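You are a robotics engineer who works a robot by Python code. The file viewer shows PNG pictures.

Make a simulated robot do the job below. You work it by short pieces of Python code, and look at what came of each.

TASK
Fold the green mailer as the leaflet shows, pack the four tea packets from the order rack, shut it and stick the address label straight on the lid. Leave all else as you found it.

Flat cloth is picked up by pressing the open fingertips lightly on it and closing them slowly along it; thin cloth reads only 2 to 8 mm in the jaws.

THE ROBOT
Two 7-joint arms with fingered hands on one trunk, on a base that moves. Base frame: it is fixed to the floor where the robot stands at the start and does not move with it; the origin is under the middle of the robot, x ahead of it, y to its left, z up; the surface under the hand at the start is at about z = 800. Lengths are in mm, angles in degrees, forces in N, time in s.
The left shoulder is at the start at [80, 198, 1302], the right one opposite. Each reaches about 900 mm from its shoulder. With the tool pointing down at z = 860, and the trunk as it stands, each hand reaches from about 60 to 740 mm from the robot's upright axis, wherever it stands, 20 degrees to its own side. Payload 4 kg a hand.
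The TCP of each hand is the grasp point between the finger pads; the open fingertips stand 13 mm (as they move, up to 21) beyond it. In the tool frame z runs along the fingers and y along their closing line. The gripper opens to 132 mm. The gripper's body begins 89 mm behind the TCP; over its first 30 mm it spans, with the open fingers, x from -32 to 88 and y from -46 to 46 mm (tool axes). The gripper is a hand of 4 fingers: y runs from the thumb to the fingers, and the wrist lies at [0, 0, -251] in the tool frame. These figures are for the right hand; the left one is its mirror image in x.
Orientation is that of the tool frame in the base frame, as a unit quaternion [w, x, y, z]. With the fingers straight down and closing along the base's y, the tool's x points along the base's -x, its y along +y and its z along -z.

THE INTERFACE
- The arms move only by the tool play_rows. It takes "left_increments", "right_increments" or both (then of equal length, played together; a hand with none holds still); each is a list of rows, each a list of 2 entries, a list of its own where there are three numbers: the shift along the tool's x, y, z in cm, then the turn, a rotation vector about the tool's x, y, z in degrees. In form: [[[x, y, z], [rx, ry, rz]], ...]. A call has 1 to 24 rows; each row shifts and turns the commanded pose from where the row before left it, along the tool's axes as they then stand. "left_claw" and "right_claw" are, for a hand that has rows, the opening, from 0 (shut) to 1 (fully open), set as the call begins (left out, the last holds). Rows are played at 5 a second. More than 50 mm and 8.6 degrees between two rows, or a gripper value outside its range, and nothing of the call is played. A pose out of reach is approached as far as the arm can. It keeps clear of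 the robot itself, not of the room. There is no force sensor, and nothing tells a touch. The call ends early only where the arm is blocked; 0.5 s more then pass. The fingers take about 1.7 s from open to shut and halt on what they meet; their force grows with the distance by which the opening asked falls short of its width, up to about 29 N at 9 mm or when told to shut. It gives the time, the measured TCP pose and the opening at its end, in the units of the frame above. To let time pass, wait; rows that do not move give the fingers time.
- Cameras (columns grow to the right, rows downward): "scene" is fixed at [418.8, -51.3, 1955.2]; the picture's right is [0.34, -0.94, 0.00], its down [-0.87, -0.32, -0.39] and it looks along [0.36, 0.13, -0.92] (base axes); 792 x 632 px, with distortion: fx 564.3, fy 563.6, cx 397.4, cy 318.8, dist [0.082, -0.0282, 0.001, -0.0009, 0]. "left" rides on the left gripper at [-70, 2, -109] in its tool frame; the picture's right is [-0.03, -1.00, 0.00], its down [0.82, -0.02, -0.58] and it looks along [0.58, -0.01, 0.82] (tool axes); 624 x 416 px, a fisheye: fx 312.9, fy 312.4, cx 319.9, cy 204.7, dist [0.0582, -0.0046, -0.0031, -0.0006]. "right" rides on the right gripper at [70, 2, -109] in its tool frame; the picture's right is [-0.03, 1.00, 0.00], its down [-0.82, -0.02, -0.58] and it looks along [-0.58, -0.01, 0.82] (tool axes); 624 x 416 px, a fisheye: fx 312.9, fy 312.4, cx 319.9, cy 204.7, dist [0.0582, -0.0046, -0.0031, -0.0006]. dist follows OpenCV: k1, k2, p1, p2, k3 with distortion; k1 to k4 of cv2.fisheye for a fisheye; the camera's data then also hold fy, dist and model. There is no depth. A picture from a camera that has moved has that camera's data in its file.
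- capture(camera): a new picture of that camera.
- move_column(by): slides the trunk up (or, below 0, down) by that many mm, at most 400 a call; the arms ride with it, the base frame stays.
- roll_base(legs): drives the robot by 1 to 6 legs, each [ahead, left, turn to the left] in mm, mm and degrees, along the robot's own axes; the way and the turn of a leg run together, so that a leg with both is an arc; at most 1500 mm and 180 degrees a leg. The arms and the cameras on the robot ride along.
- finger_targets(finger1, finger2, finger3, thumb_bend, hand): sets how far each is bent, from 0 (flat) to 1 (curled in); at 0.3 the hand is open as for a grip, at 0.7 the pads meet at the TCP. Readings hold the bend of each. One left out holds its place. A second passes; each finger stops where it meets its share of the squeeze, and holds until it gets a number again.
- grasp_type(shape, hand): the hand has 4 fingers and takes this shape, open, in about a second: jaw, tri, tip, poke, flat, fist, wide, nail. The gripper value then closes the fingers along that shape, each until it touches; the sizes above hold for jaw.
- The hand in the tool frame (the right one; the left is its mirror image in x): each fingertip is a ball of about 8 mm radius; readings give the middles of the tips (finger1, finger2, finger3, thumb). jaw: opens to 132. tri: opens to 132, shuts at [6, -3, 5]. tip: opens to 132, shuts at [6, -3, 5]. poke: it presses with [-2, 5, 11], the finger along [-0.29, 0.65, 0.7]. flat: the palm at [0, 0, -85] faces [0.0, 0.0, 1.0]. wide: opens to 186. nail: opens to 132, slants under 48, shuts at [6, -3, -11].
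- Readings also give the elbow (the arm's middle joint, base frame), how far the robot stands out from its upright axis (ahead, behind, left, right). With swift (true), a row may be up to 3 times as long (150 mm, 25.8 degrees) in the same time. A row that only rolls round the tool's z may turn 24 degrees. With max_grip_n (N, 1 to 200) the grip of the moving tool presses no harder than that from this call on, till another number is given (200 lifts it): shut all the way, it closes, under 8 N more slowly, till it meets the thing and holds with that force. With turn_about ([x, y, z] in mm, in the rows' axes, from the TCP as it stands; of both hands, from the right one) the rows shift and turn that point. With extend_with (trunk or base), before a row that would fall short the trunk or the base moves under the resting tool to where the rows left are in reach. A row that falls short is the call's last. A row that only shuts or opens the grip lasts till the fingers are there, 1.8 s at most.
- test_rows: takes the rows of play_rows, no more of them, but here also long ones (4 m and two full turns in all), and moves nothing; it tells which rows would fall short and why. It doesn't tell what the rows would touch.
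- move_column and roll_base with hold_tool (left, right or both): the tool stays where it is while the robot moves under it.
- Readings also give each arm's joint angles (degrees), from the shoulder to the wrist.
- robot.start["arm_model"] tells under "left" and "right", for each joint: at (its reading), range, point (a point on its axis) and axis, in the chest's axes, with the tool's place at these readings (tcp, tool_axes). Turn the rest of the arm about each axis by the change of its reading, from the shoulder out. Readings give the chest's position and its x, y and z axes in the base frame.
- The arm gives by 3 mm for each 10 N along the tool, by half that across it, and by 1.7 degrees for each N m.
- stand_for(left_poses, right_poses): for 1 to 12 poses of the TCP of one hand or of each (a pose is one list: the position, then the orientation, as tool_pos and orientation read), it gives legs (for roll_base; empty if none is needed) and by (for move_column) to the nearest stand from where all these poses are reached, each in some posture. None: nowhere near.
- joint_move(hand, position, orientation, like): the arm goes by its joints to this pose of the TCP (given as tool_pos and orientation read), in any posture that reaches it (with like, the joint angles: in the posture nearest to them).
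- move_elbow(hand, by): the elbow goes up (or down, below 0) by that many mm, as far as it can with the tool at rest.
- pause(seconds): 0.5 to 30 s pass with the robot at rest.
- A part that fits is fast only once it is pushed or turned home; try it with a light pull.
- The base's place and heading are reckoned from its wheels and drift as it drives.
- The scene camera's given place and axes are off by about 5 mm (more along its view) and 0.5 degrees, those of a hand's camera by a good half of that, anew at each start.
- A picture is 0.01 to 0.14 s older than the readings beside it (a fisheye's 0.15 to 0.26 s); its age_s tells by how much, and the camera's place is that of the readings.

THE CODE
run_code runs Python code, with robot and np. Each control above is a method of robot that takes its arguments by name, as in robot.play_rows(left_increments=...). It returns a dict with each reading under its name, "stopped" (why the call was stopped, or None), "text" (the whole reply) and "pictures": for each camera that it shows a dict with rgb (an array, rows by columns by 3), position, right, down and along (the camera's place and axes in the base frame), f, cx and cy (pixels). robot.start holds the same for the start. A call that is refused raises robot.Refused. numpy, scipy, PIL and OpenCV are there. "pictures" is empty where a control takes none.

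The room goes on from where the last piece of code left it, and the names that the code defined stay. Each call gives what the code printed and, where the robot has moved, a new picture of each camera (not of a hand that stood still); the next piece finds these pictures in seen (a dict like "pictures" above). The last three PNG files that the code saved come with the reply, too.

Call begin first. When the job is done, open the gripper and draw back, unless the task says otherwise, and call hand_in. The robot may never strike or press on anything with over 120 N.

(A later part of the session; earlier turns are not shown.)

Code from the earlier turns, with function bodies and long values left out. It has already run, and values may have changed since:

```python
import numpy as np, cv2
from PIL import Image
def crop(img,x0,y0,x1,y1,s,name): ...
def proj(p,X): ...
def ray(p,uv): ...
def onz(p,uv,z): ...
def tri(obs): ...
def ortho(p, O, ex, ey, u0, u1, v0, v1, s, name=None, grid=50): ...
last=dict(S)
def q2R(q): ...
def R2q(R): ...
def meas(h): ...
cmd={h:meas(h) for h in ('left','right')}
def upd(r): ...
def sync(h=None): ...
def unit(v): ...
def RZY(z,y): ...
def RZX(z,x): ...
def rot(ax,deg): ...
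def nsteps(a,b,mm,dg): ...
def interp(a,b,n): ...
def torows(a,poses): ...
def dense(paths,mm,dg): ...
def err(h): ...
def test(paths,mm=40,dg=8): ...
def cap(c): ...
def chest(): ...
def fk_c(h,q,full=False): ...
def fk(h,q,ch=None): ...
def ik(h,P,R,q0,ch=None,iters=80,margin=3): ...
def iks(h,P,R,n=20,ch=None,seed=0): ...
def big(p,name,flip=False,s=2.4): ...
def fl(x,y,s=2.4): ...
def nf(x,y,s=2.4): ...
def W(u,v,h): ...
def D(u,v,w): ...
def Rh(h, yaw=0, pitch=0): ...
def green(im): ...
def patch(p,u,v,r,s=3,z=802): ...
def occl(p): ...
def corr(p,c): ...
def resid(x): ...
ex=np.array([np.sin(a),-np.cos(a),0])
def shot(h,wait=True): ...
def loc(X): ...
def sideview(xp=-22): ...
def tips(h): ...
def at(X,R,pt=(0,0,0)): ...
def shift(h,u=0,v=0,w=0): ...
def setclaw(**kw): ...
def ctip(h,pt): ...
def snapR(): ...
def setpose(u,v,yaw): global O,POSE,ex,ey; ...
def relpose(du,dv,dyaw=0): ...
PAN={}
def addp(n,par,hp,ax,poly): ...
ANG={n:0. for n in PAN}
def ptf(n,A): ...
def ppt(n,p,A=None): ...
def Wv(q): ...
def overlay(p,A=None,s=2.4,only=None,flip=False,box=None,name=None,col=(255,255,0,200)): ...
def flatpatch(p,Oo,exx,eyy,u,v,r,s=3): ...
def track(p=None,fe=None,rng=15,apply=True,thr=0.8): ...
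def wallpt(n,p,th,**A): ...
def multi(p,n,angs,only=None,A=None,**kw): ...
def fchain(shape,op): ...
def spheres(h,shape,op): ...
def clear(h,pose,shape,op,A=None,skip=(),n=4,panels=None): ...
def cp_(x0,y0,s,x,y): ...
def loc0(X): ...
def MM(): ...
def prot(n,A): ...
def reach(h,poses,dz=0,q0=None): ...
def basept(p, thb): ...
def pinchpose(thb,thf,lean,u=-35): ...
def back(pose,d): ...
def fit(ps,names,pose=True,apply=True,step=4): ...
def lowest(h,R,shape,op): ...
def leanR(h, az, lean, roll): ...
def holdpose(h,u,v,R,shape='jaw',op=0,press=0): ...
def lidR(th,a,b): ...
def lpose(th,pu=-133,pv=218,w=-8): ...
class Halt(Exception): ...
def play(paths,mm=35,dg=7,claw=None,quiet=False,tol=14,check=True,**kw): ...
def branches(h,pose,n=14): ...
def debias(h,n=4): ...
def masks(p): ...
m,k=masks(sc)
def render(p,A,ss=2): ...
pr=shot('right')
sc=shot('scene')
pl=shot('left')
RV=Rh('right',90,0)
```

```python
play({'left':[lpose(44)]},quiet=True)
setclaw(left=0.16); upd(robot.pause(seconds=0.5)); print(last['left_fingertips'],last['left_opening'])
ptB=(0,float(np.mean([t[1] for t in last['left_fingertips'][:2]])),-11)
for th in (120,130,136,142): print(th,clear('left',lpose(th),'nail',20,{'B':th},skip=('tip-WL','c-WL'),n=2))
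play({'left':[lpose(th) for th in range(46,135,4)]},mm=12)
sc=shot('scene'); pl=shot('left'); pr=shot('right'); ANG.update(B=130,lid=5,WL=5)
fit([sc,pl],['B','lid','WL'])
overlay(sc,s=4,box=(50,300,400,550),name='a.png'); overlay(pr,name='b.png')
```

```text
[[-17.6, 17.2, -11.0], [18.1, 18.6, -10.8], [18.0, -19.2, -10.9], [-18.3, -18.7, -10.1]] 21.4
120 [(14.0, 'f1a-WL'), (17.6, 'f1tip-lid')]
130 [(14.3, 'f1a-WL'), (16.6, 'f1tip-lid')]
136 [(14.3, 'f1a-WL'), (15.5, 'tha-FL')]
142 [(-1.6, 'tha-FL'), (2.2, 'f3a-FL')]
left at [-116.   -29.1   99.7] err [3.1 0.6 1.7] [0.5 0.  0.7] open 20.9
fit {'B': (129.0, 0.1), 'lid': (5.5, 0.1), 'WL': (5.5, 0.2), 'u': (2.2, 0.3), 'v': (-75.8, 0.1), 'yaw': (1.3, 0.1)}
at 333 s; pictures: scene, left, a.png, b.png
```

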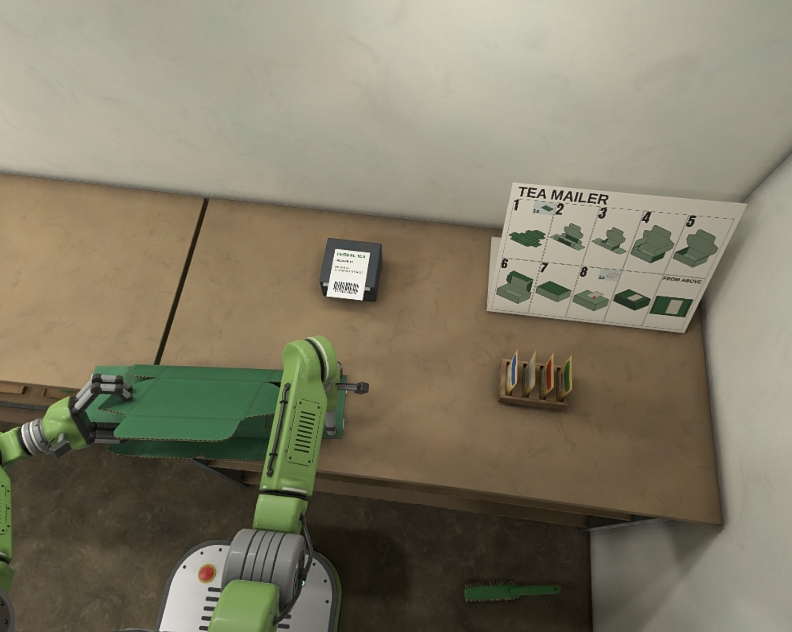

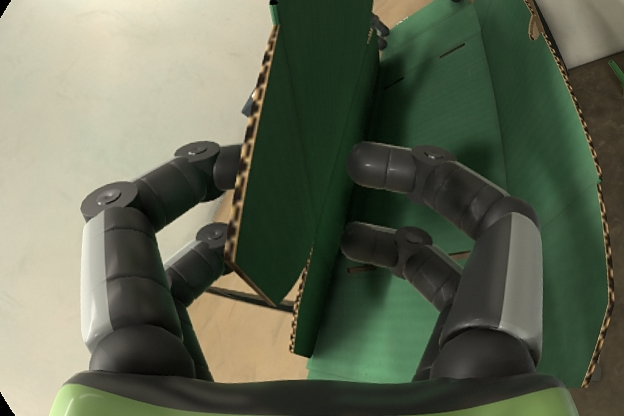

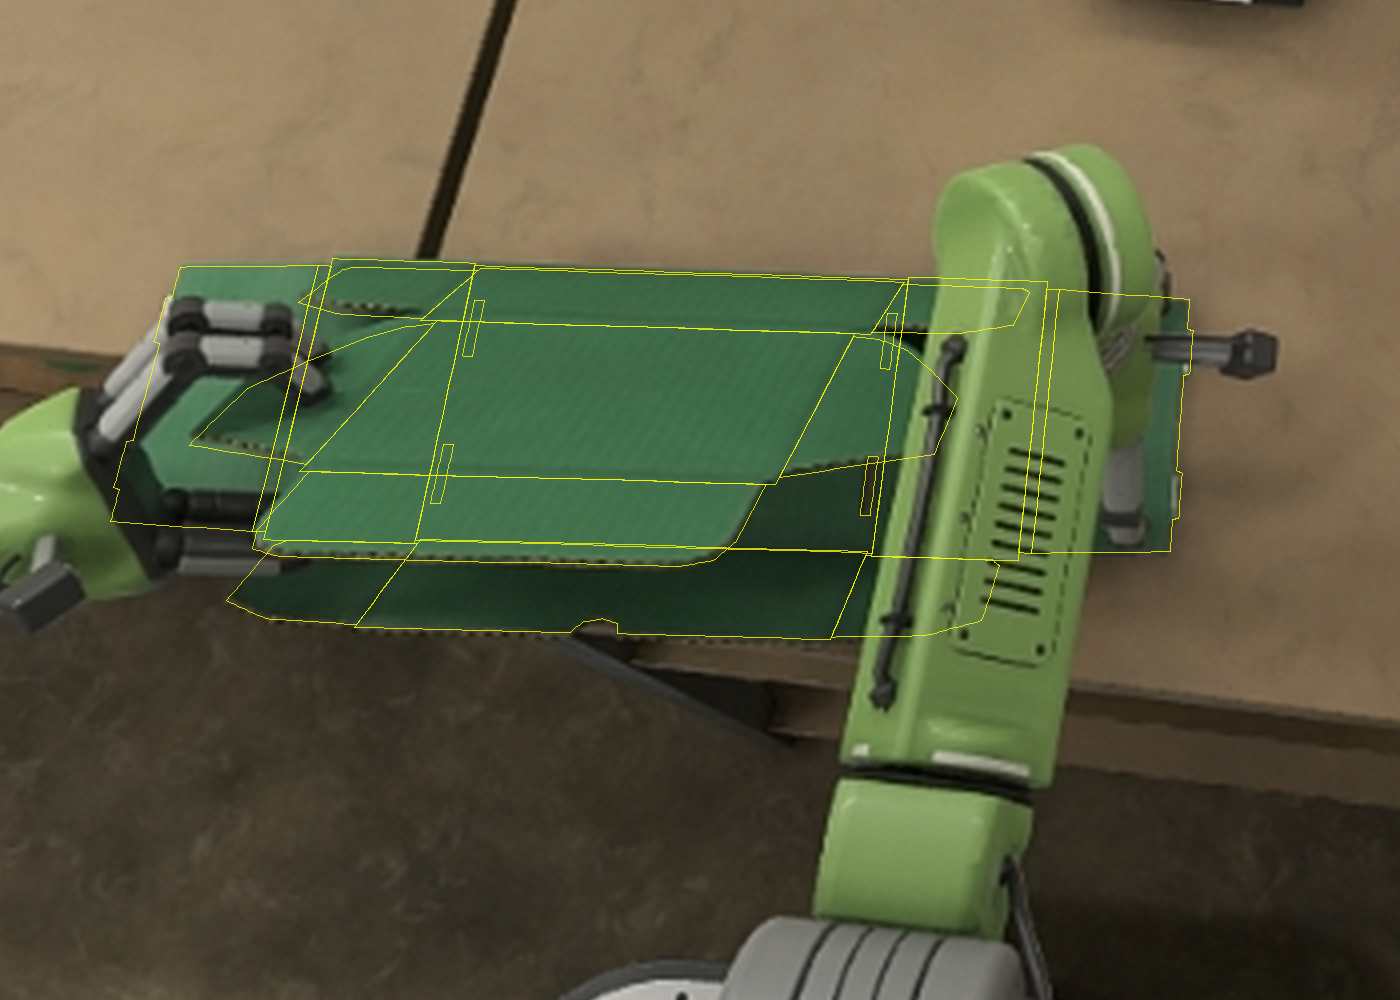

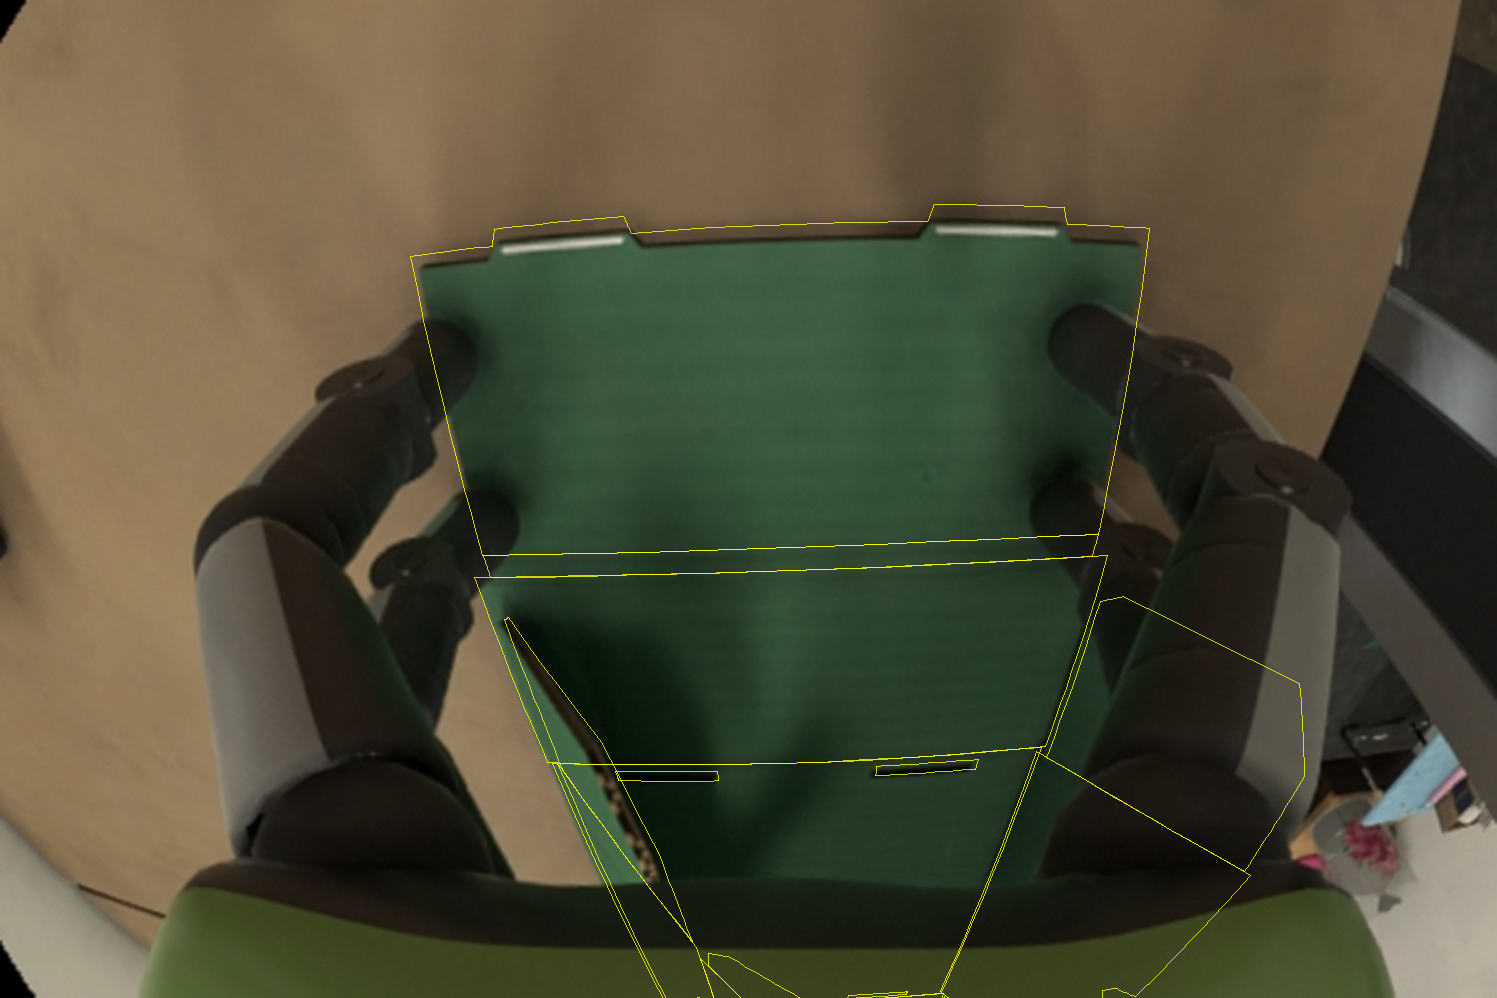

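```python
play({'left':[lpose(th) for th in range(130,109,-4)]},mm=12,quiet=True)
setclaw(left=0.36); ptB=(0,31.5,-11)
play({'left':[lpose(th) for th in range(106,81,-4)]},mm=12,quiet=True)
sc=shot('scene'); pl=shot('left'); ANG.update(B=88,lid=0,WL=0)
fit([sc,pl],['B','lid','WL'])
overlay(sc,s=4,box=(50,280,400,530),name='a.png')
```

```text
fit {'B': (88.7, 0.1), 'lid': (2.2, 0.1), 'WL': (1.1, 0.2), 'u': (2.5, 0.2), 'v': (-76.0, 0.1), 'yaw': (1.4, 0.1)}
at 338 s; pictures: scene, left, a.png
```

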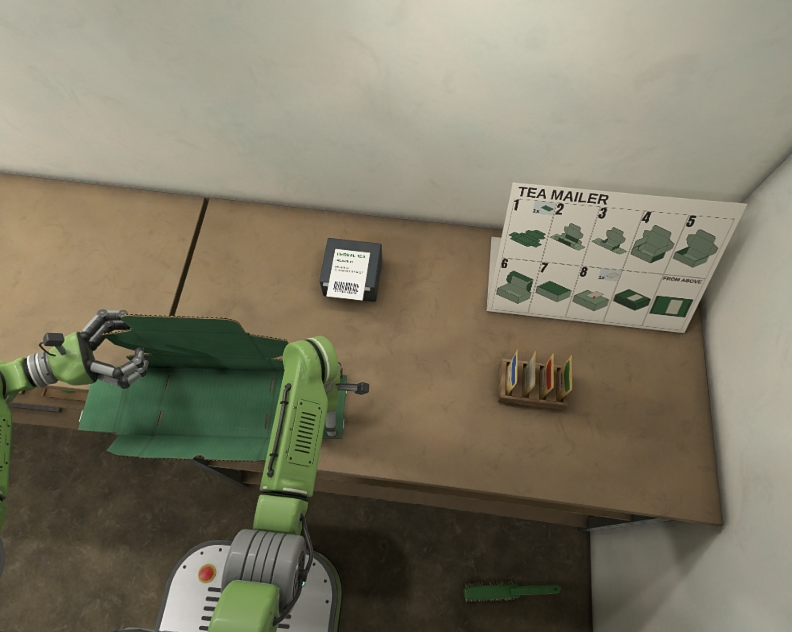

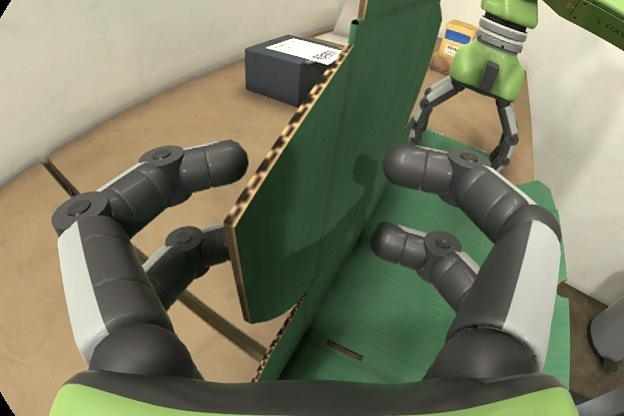

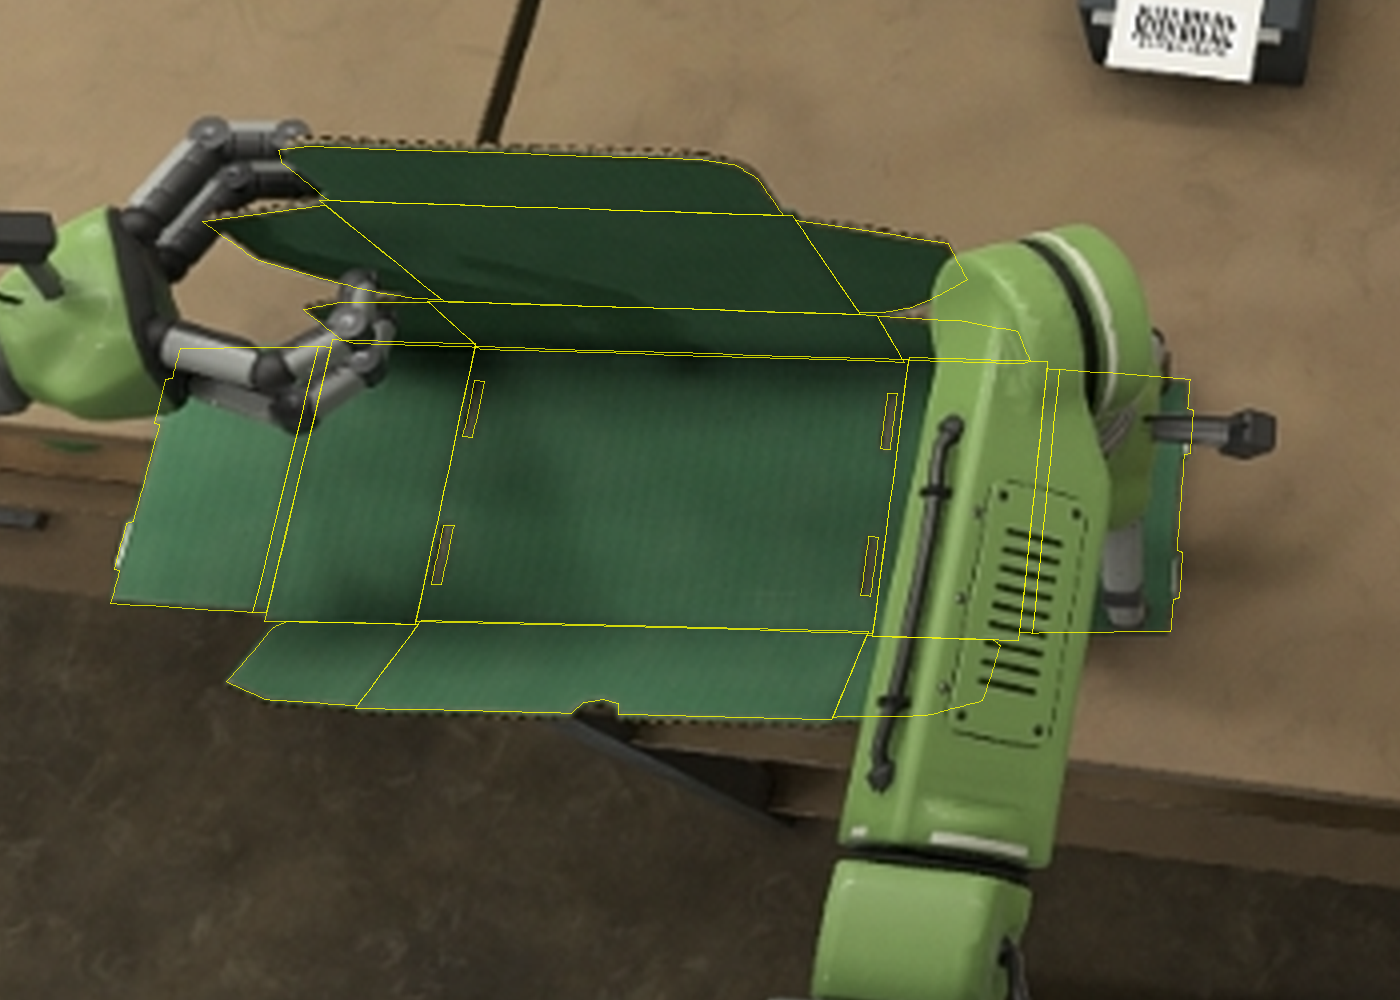

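```python
play({'left':[shift('left',-90,0,10)]},quiet=True)
RsL=rot(ex,28)@Rh('left',-90)
ptS=(0,31.5,-11)
def fpose(th,u=40,r=61): return at(wallpt('F',(u,-71.5-r,-8),th),rot(ex,np.interp(th,[40,130],[32,20]))@Rh('left',-90),ptS)
for th in (35,45,90,125,135): print(th,clear('left',fpose(th),'nail',47,{'F':max(th,45)},skip=('f1tip-F','f2tip-F','f1c-F','f2c-F'),n=2))
p1=fpose(35)
path=[(W(-210,-40,170),rot(ex,10)@Rh('left',0,10)),(W(-80,-120,140),RsL),back(p1,70)]
play({'left':path})
play({'left':[p1]},mm=15)
```

```text
35 [(21.5, 'f2tip-table'), (22.8, 'f1tip-table')]
45 [(17.5, 'f1b-F'), (17.5, 'f2b-F')]
90 [(19.2, 'f1b-F'), (19.2, 'f2b-F')]
125 [(14.2, 'f1b-F'), (14.2, 'f2b-F')]
135 [(11.7, 'f1b-F'), (11.7, 'f2b-F')]
left at [  42.1 -130.7   96.5] err [2.2 0.6 1.2] [0.6 0.2 0.4] open 48.7
left at [ 41.3 -92.3  34.9] err [ 1.3  1.8 -1.1] [0.6 0.3 0.5] open 48.7
at 349 s; pictures: scene, left
```

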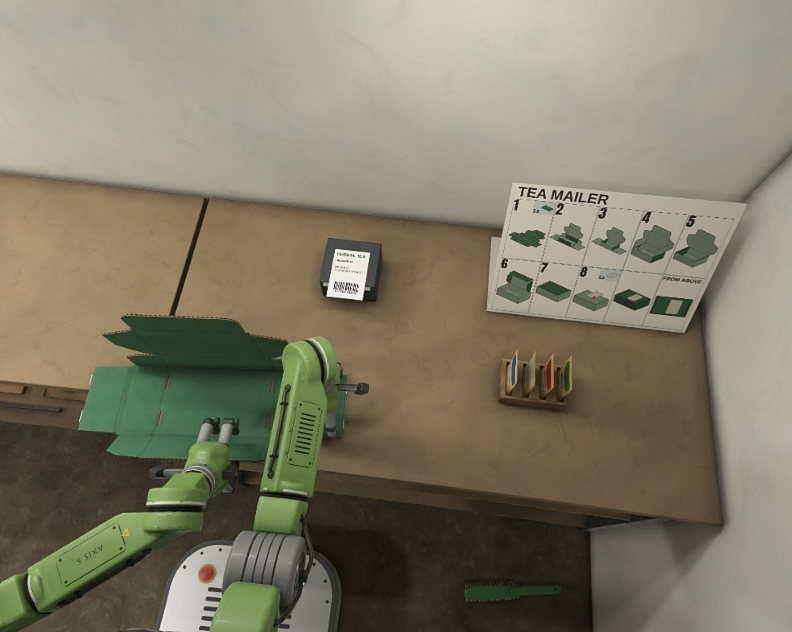

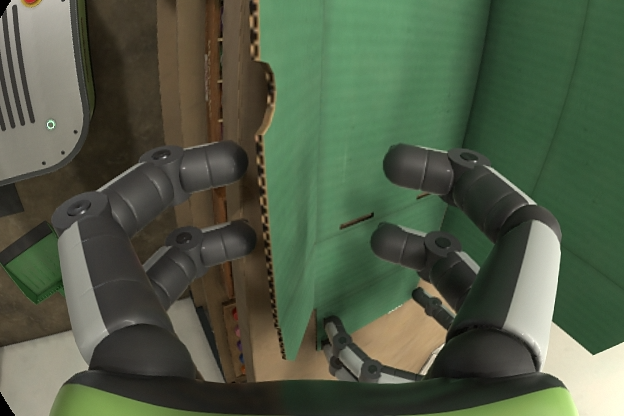

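```python
debias('left')
play({'left':[fpose(th) for th in list(range(40,126,5))+[128]]},mm=10)
pl=shot('left'); sc=shot('scene'); track(sc,fe=[(s*u,v) for s in (1,-1) for u,v in [(107,38),(107,-38),(261,66),(261,-66),(185,70),(185,-70)]],apply=False)
multi(pl,'F',[120,130],name='a.png')
play({'left':[fpose(th) for th in range(123,72,-5)]},mm=10)
pl=shot('left'); multi(pl,'F',[80,90],name='b.png')
```

```text
debias left [ 1.5 -1.6 -1.4] [0.7 0.8 0.8]
left at [40.6 -9.3 56.3] err [ 0.6 -1.6  1.1] [-0.1 -0.1 -0.4] open 48.2
track failed [[261.  66.]] [[271.66666667  63.        ]]
left at [ 39.6 -64.8  62.1] err [-0.4  0.1  0.6] [-0.1 -0.  -0.2] open 48.4
at 360 s; pictures: scene, left, a.png, b.png
```

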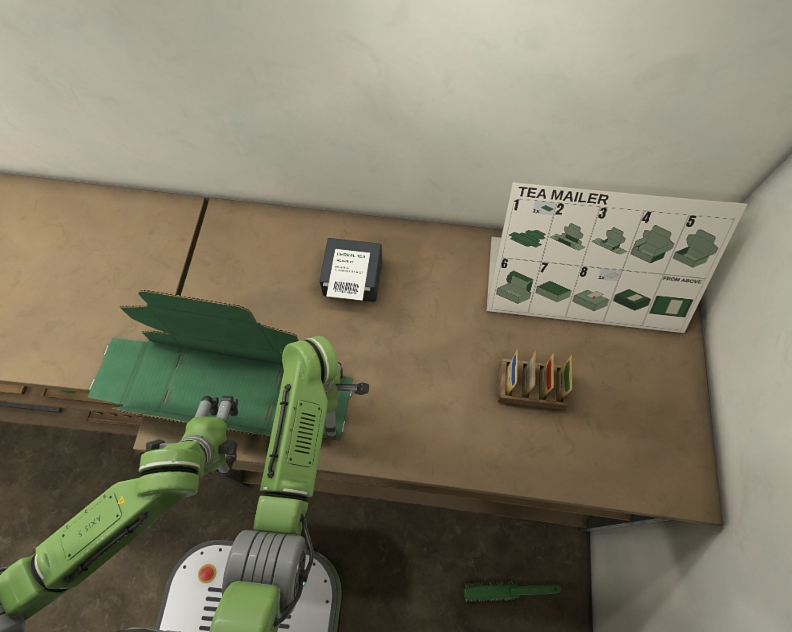

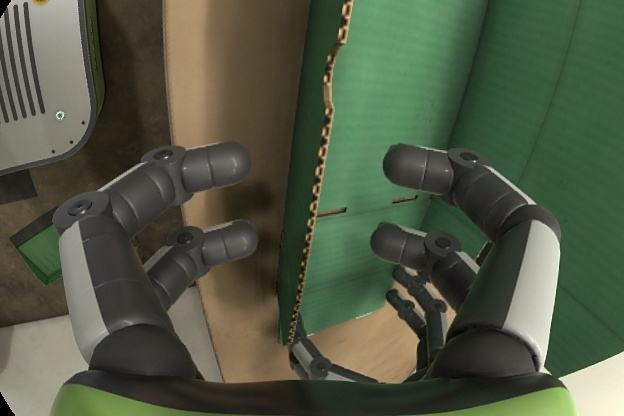

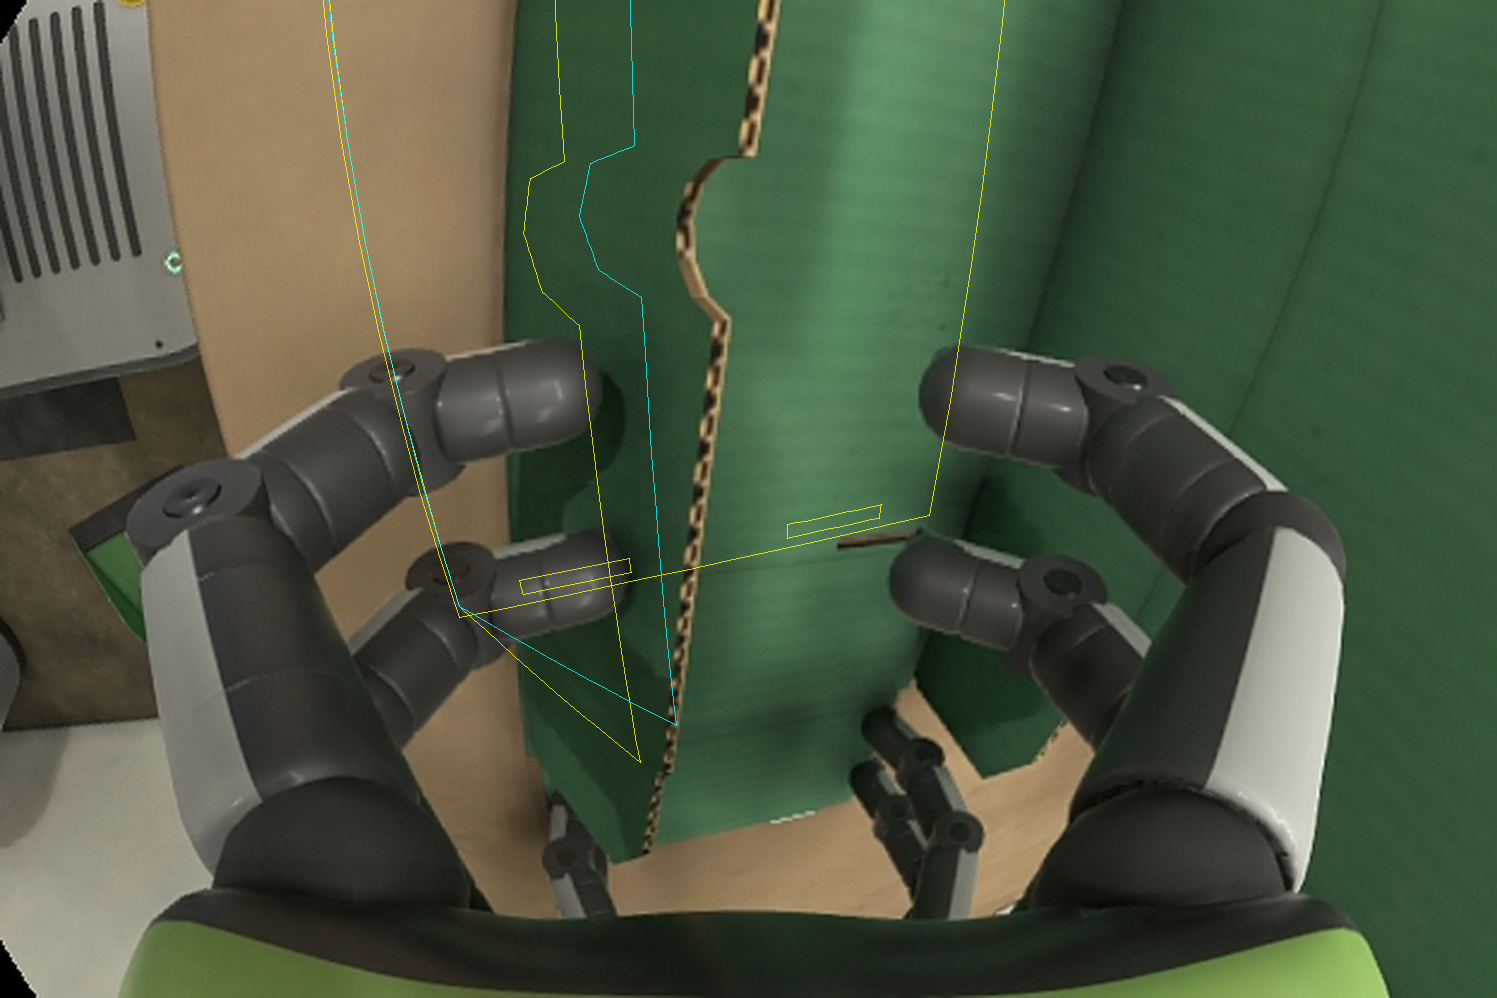

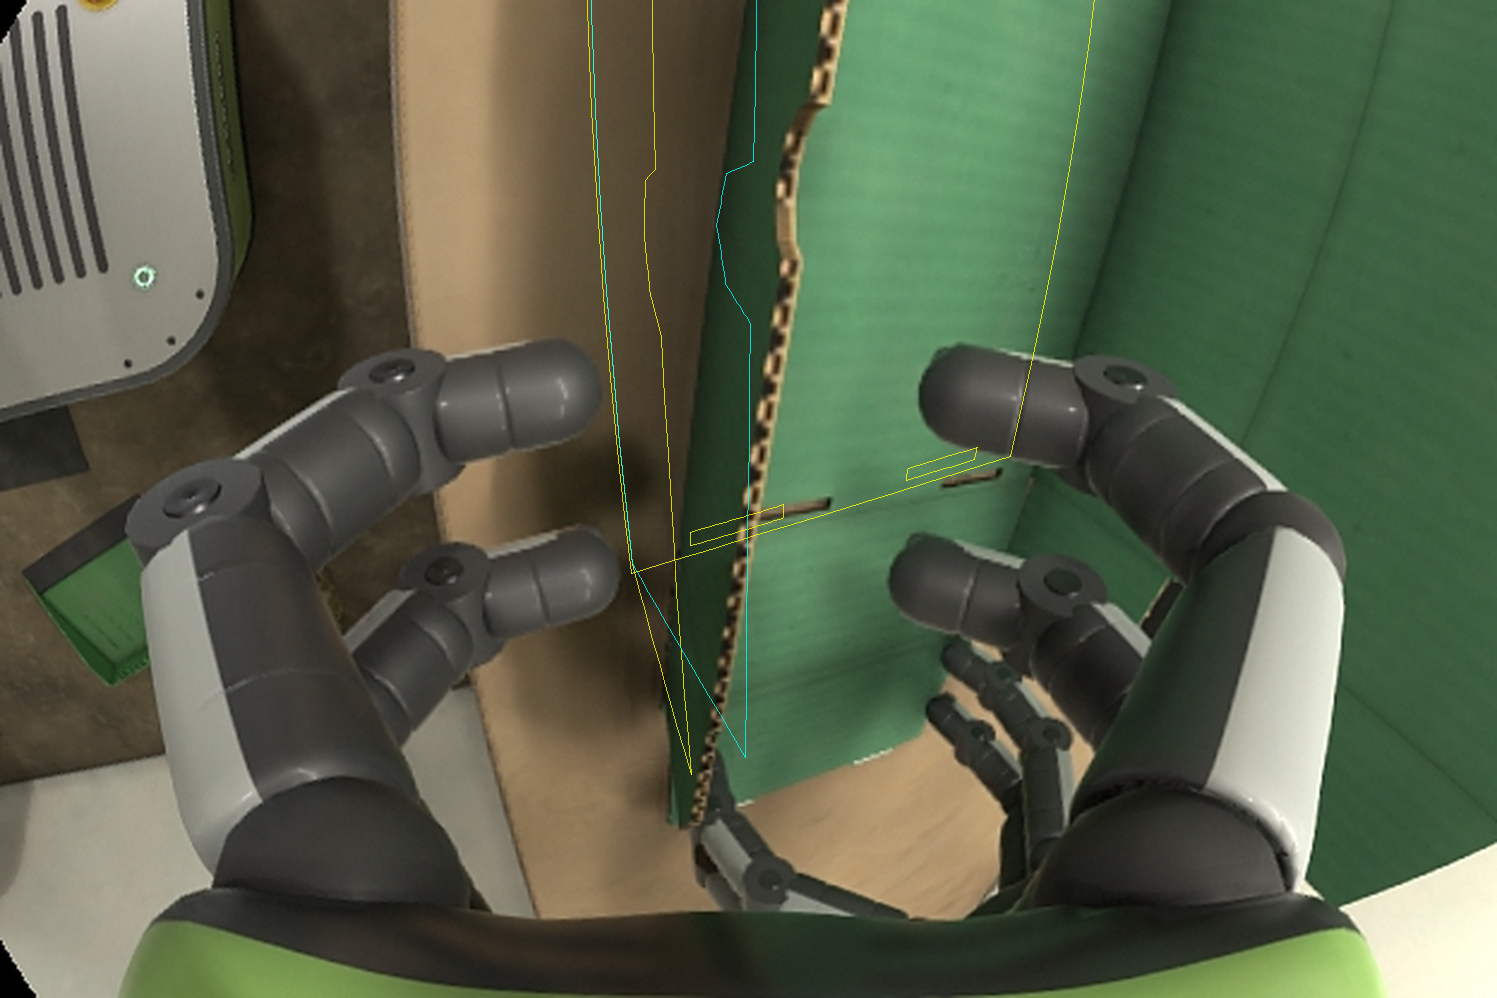

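```python
play({'right':[shift('right',20,0,60)]},quiet=True)
setclaw(right=1.0); upd(robot.pause(seconds=0.5))
sc=shot('scene'); pr=shot('right'); pl=shot('left')
relpose(0,28,-7); ANG['F']=75
fit([sc],['B','F']); fit([sc,pr,pl],['B','F','lid'])
overlay(sc,s=4,box=(50,260,400,510),name='a.png'); multi(pl,'F',[70,80],name='b.png')
```

```text
fit {'B': (87.7, 0.1), 'F': (74.4, 0.5), 'u': (9.1, 0.4), 'v': (-45.9, 0.2), 'yaw': (-6.8, 0.1)}
fit {'B': (86.3, 0.1), 'F': (73.4, 0.4), 'lid': (4.3, 0.1), 'u': (6.9, 0.2), 'v': (-44.8, 0.2), 'yaw': (-6.9, 0.1)}
at 364 s; pictures: scene, right, a.png, b.png
```

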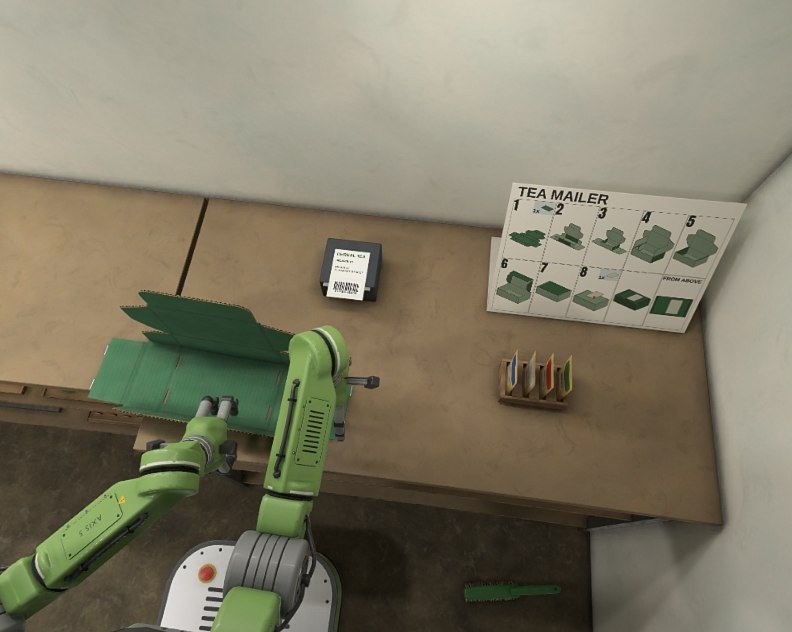

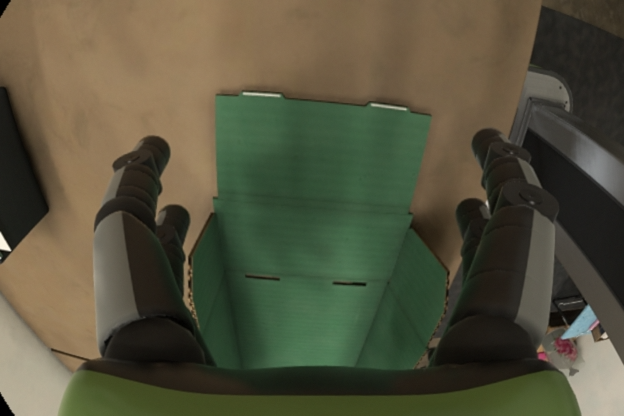

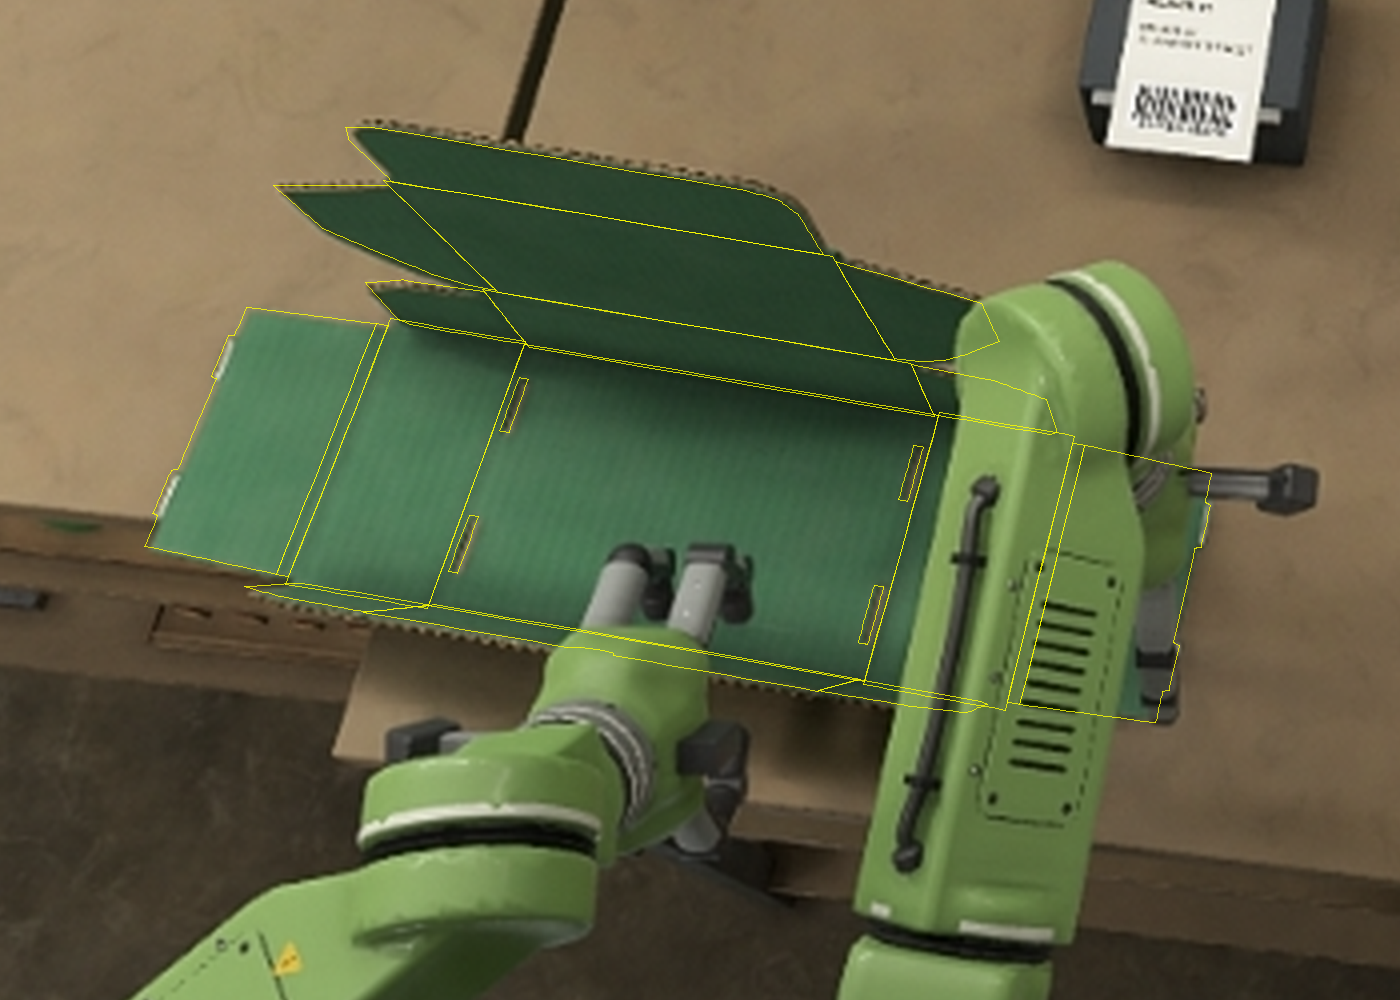

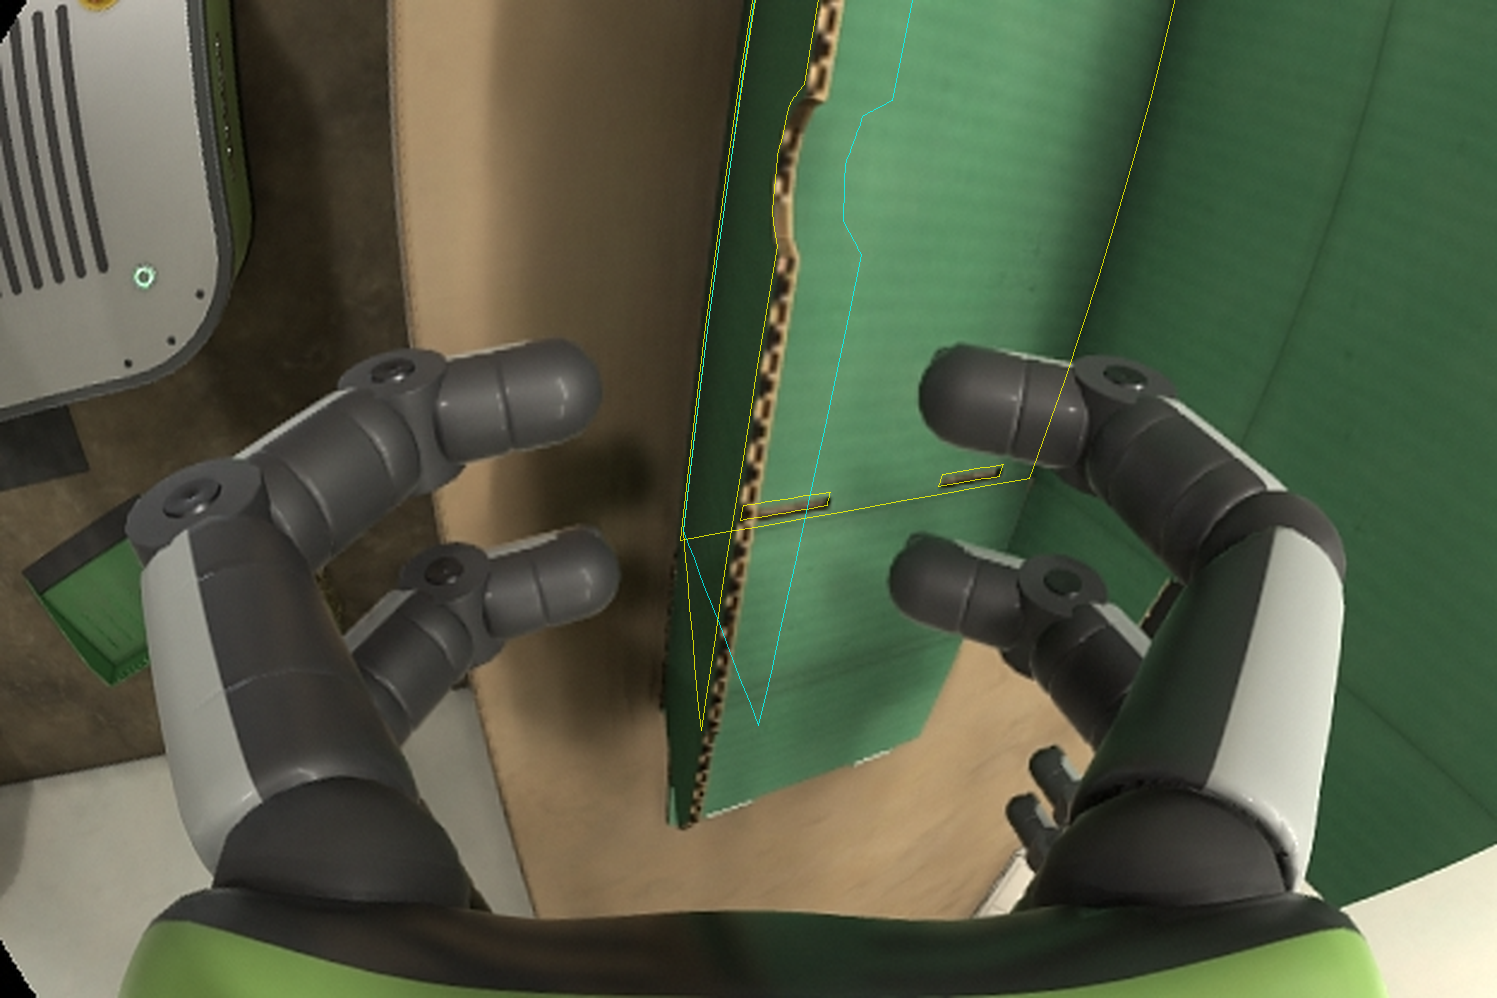

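```python
ANG.update(B=88,lid=2,F=72,WL=0)
res=[]
for az in (0,-10,-20):
  for lean in (25,35,45):
    for roll in (0,30,60,90):
      for v in (5,12,20):
        R=leanR('right',az,lean,roll); pose,nm=holdpose('right',30,v,R)
        c=clear('right',pose,'jaw',0,{'F':130},n=1,panels=['B','lid','tuck','WR','BR','F','FR'],skip=('table',))
        c2=clear('right',pose,'jaw',0,{'F':100},n=1,panels=['F','FR','base','OR'],skip=('table','tip-base','c-base','b-base'))
        res.append((min(c[0][0],c2[0][0]),az,lean,roll,v,nm,c[0][1]))
res.sort(reverse=True)
for r in res[:8]:
    pose,nm=holdpose('right',30,r[4],leanR('right',*r[1:4])); print(r,reach('right',[pose]))
```

```text
(13.8, -10, 35, 0, 5, 'thb', 'palm-lid') [(0.0, [-9, -4, 48, 37, 57, -81, -62])]
(13.1, -20, 25, 0, 12, 'thtip', 'palm-lid') [(0.0, [-13, -6, 49, 42, 45, -84, -53])]
(11.9, -20, 25, 0, 5, 'thtip', 'tha-F') [(0.0, [-13, -8, 50, 43, 45, -84, -53])]
(11.1, -10, 25, 0, 5, 'thtip', 'palm-lid') [(0.0, [-12, -3, 49, 38, 49, -87, -53])]
(10.2, -20, 35, 0, 12, 'thb', 'f3tip-B') [(0.0, [-11, -8, 48, 43, 52, -76, -63])]
(8.0, -20, 35, 0, 5, 'thb', 'tha-F') [(0.0, [-11, -10, 49, 44, 52, -76, -62])]
(6.8, -10, 35, 0, 12, 'thb', 'palm-lid') [(0.0, [-9, -2, 47, 36, 57, -81, -63])]
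(6.6, -20, 35, 0, 20, 'thb', 'f3tip-B') [(0.0, [-10, -6, 47, 42, 52, -75, -63])]
at 364 s; pictures: none, as the robot has not moved
```

```python
p1=fpose(60,u=-45)
play({'left':[back(cmd['left'],50),back(p1,50),p1]},quiet=True)
RHr=leanR('right',-15,28,0); pH,nm=holdpose('right',30,8,RHr,press=5.5)
print(nm,clear('right',pH,'jaw',0,{'F':130},skip=('table','tip-base','c-base','b-base')))
play({'right':[(W(220,-20,150),RHr)]},claw={'right':0},quiet=True)
play({'right':[back(pH,110),back(pH,20)]},quiet=True)
play({'right':[pH]},mm=6)
play({'left':[fpose(th,u=-45) for th in list(range(65,126,5))+[129]]},mm=10)
pl=shot('left'); multi(pl,'F',[120,130],name='a.png')
play({'left':[fpose(th,u=-45) for th in range(123,72,-5)]},mm=10)
pl=shot('left'); multi(pl,'F',[80,90],name='b.png')
```

```text
thtip [(14.2, 'palm-lid'), (15.0, 'tha-F'), (17.0, 'tha-base'), (17.4, 'f1a-F')]
right at [29.5 25.2 18.1] err [2.1 0.2 2.8] [-0.  -0.1  0.2] open 0.3
left at [-43.4  -6.6  55.6] err [1.5 0.1 1. ] [-0.2  0.  -0.3] open 48.4
left at [-44.1 -63.2  60.6] err [ 0.8  1.8 -0.9] [-0.1 -0.1 -0.3] open 48.5
at 380 s; pictures: scene, right, left, a.png, b.png
```

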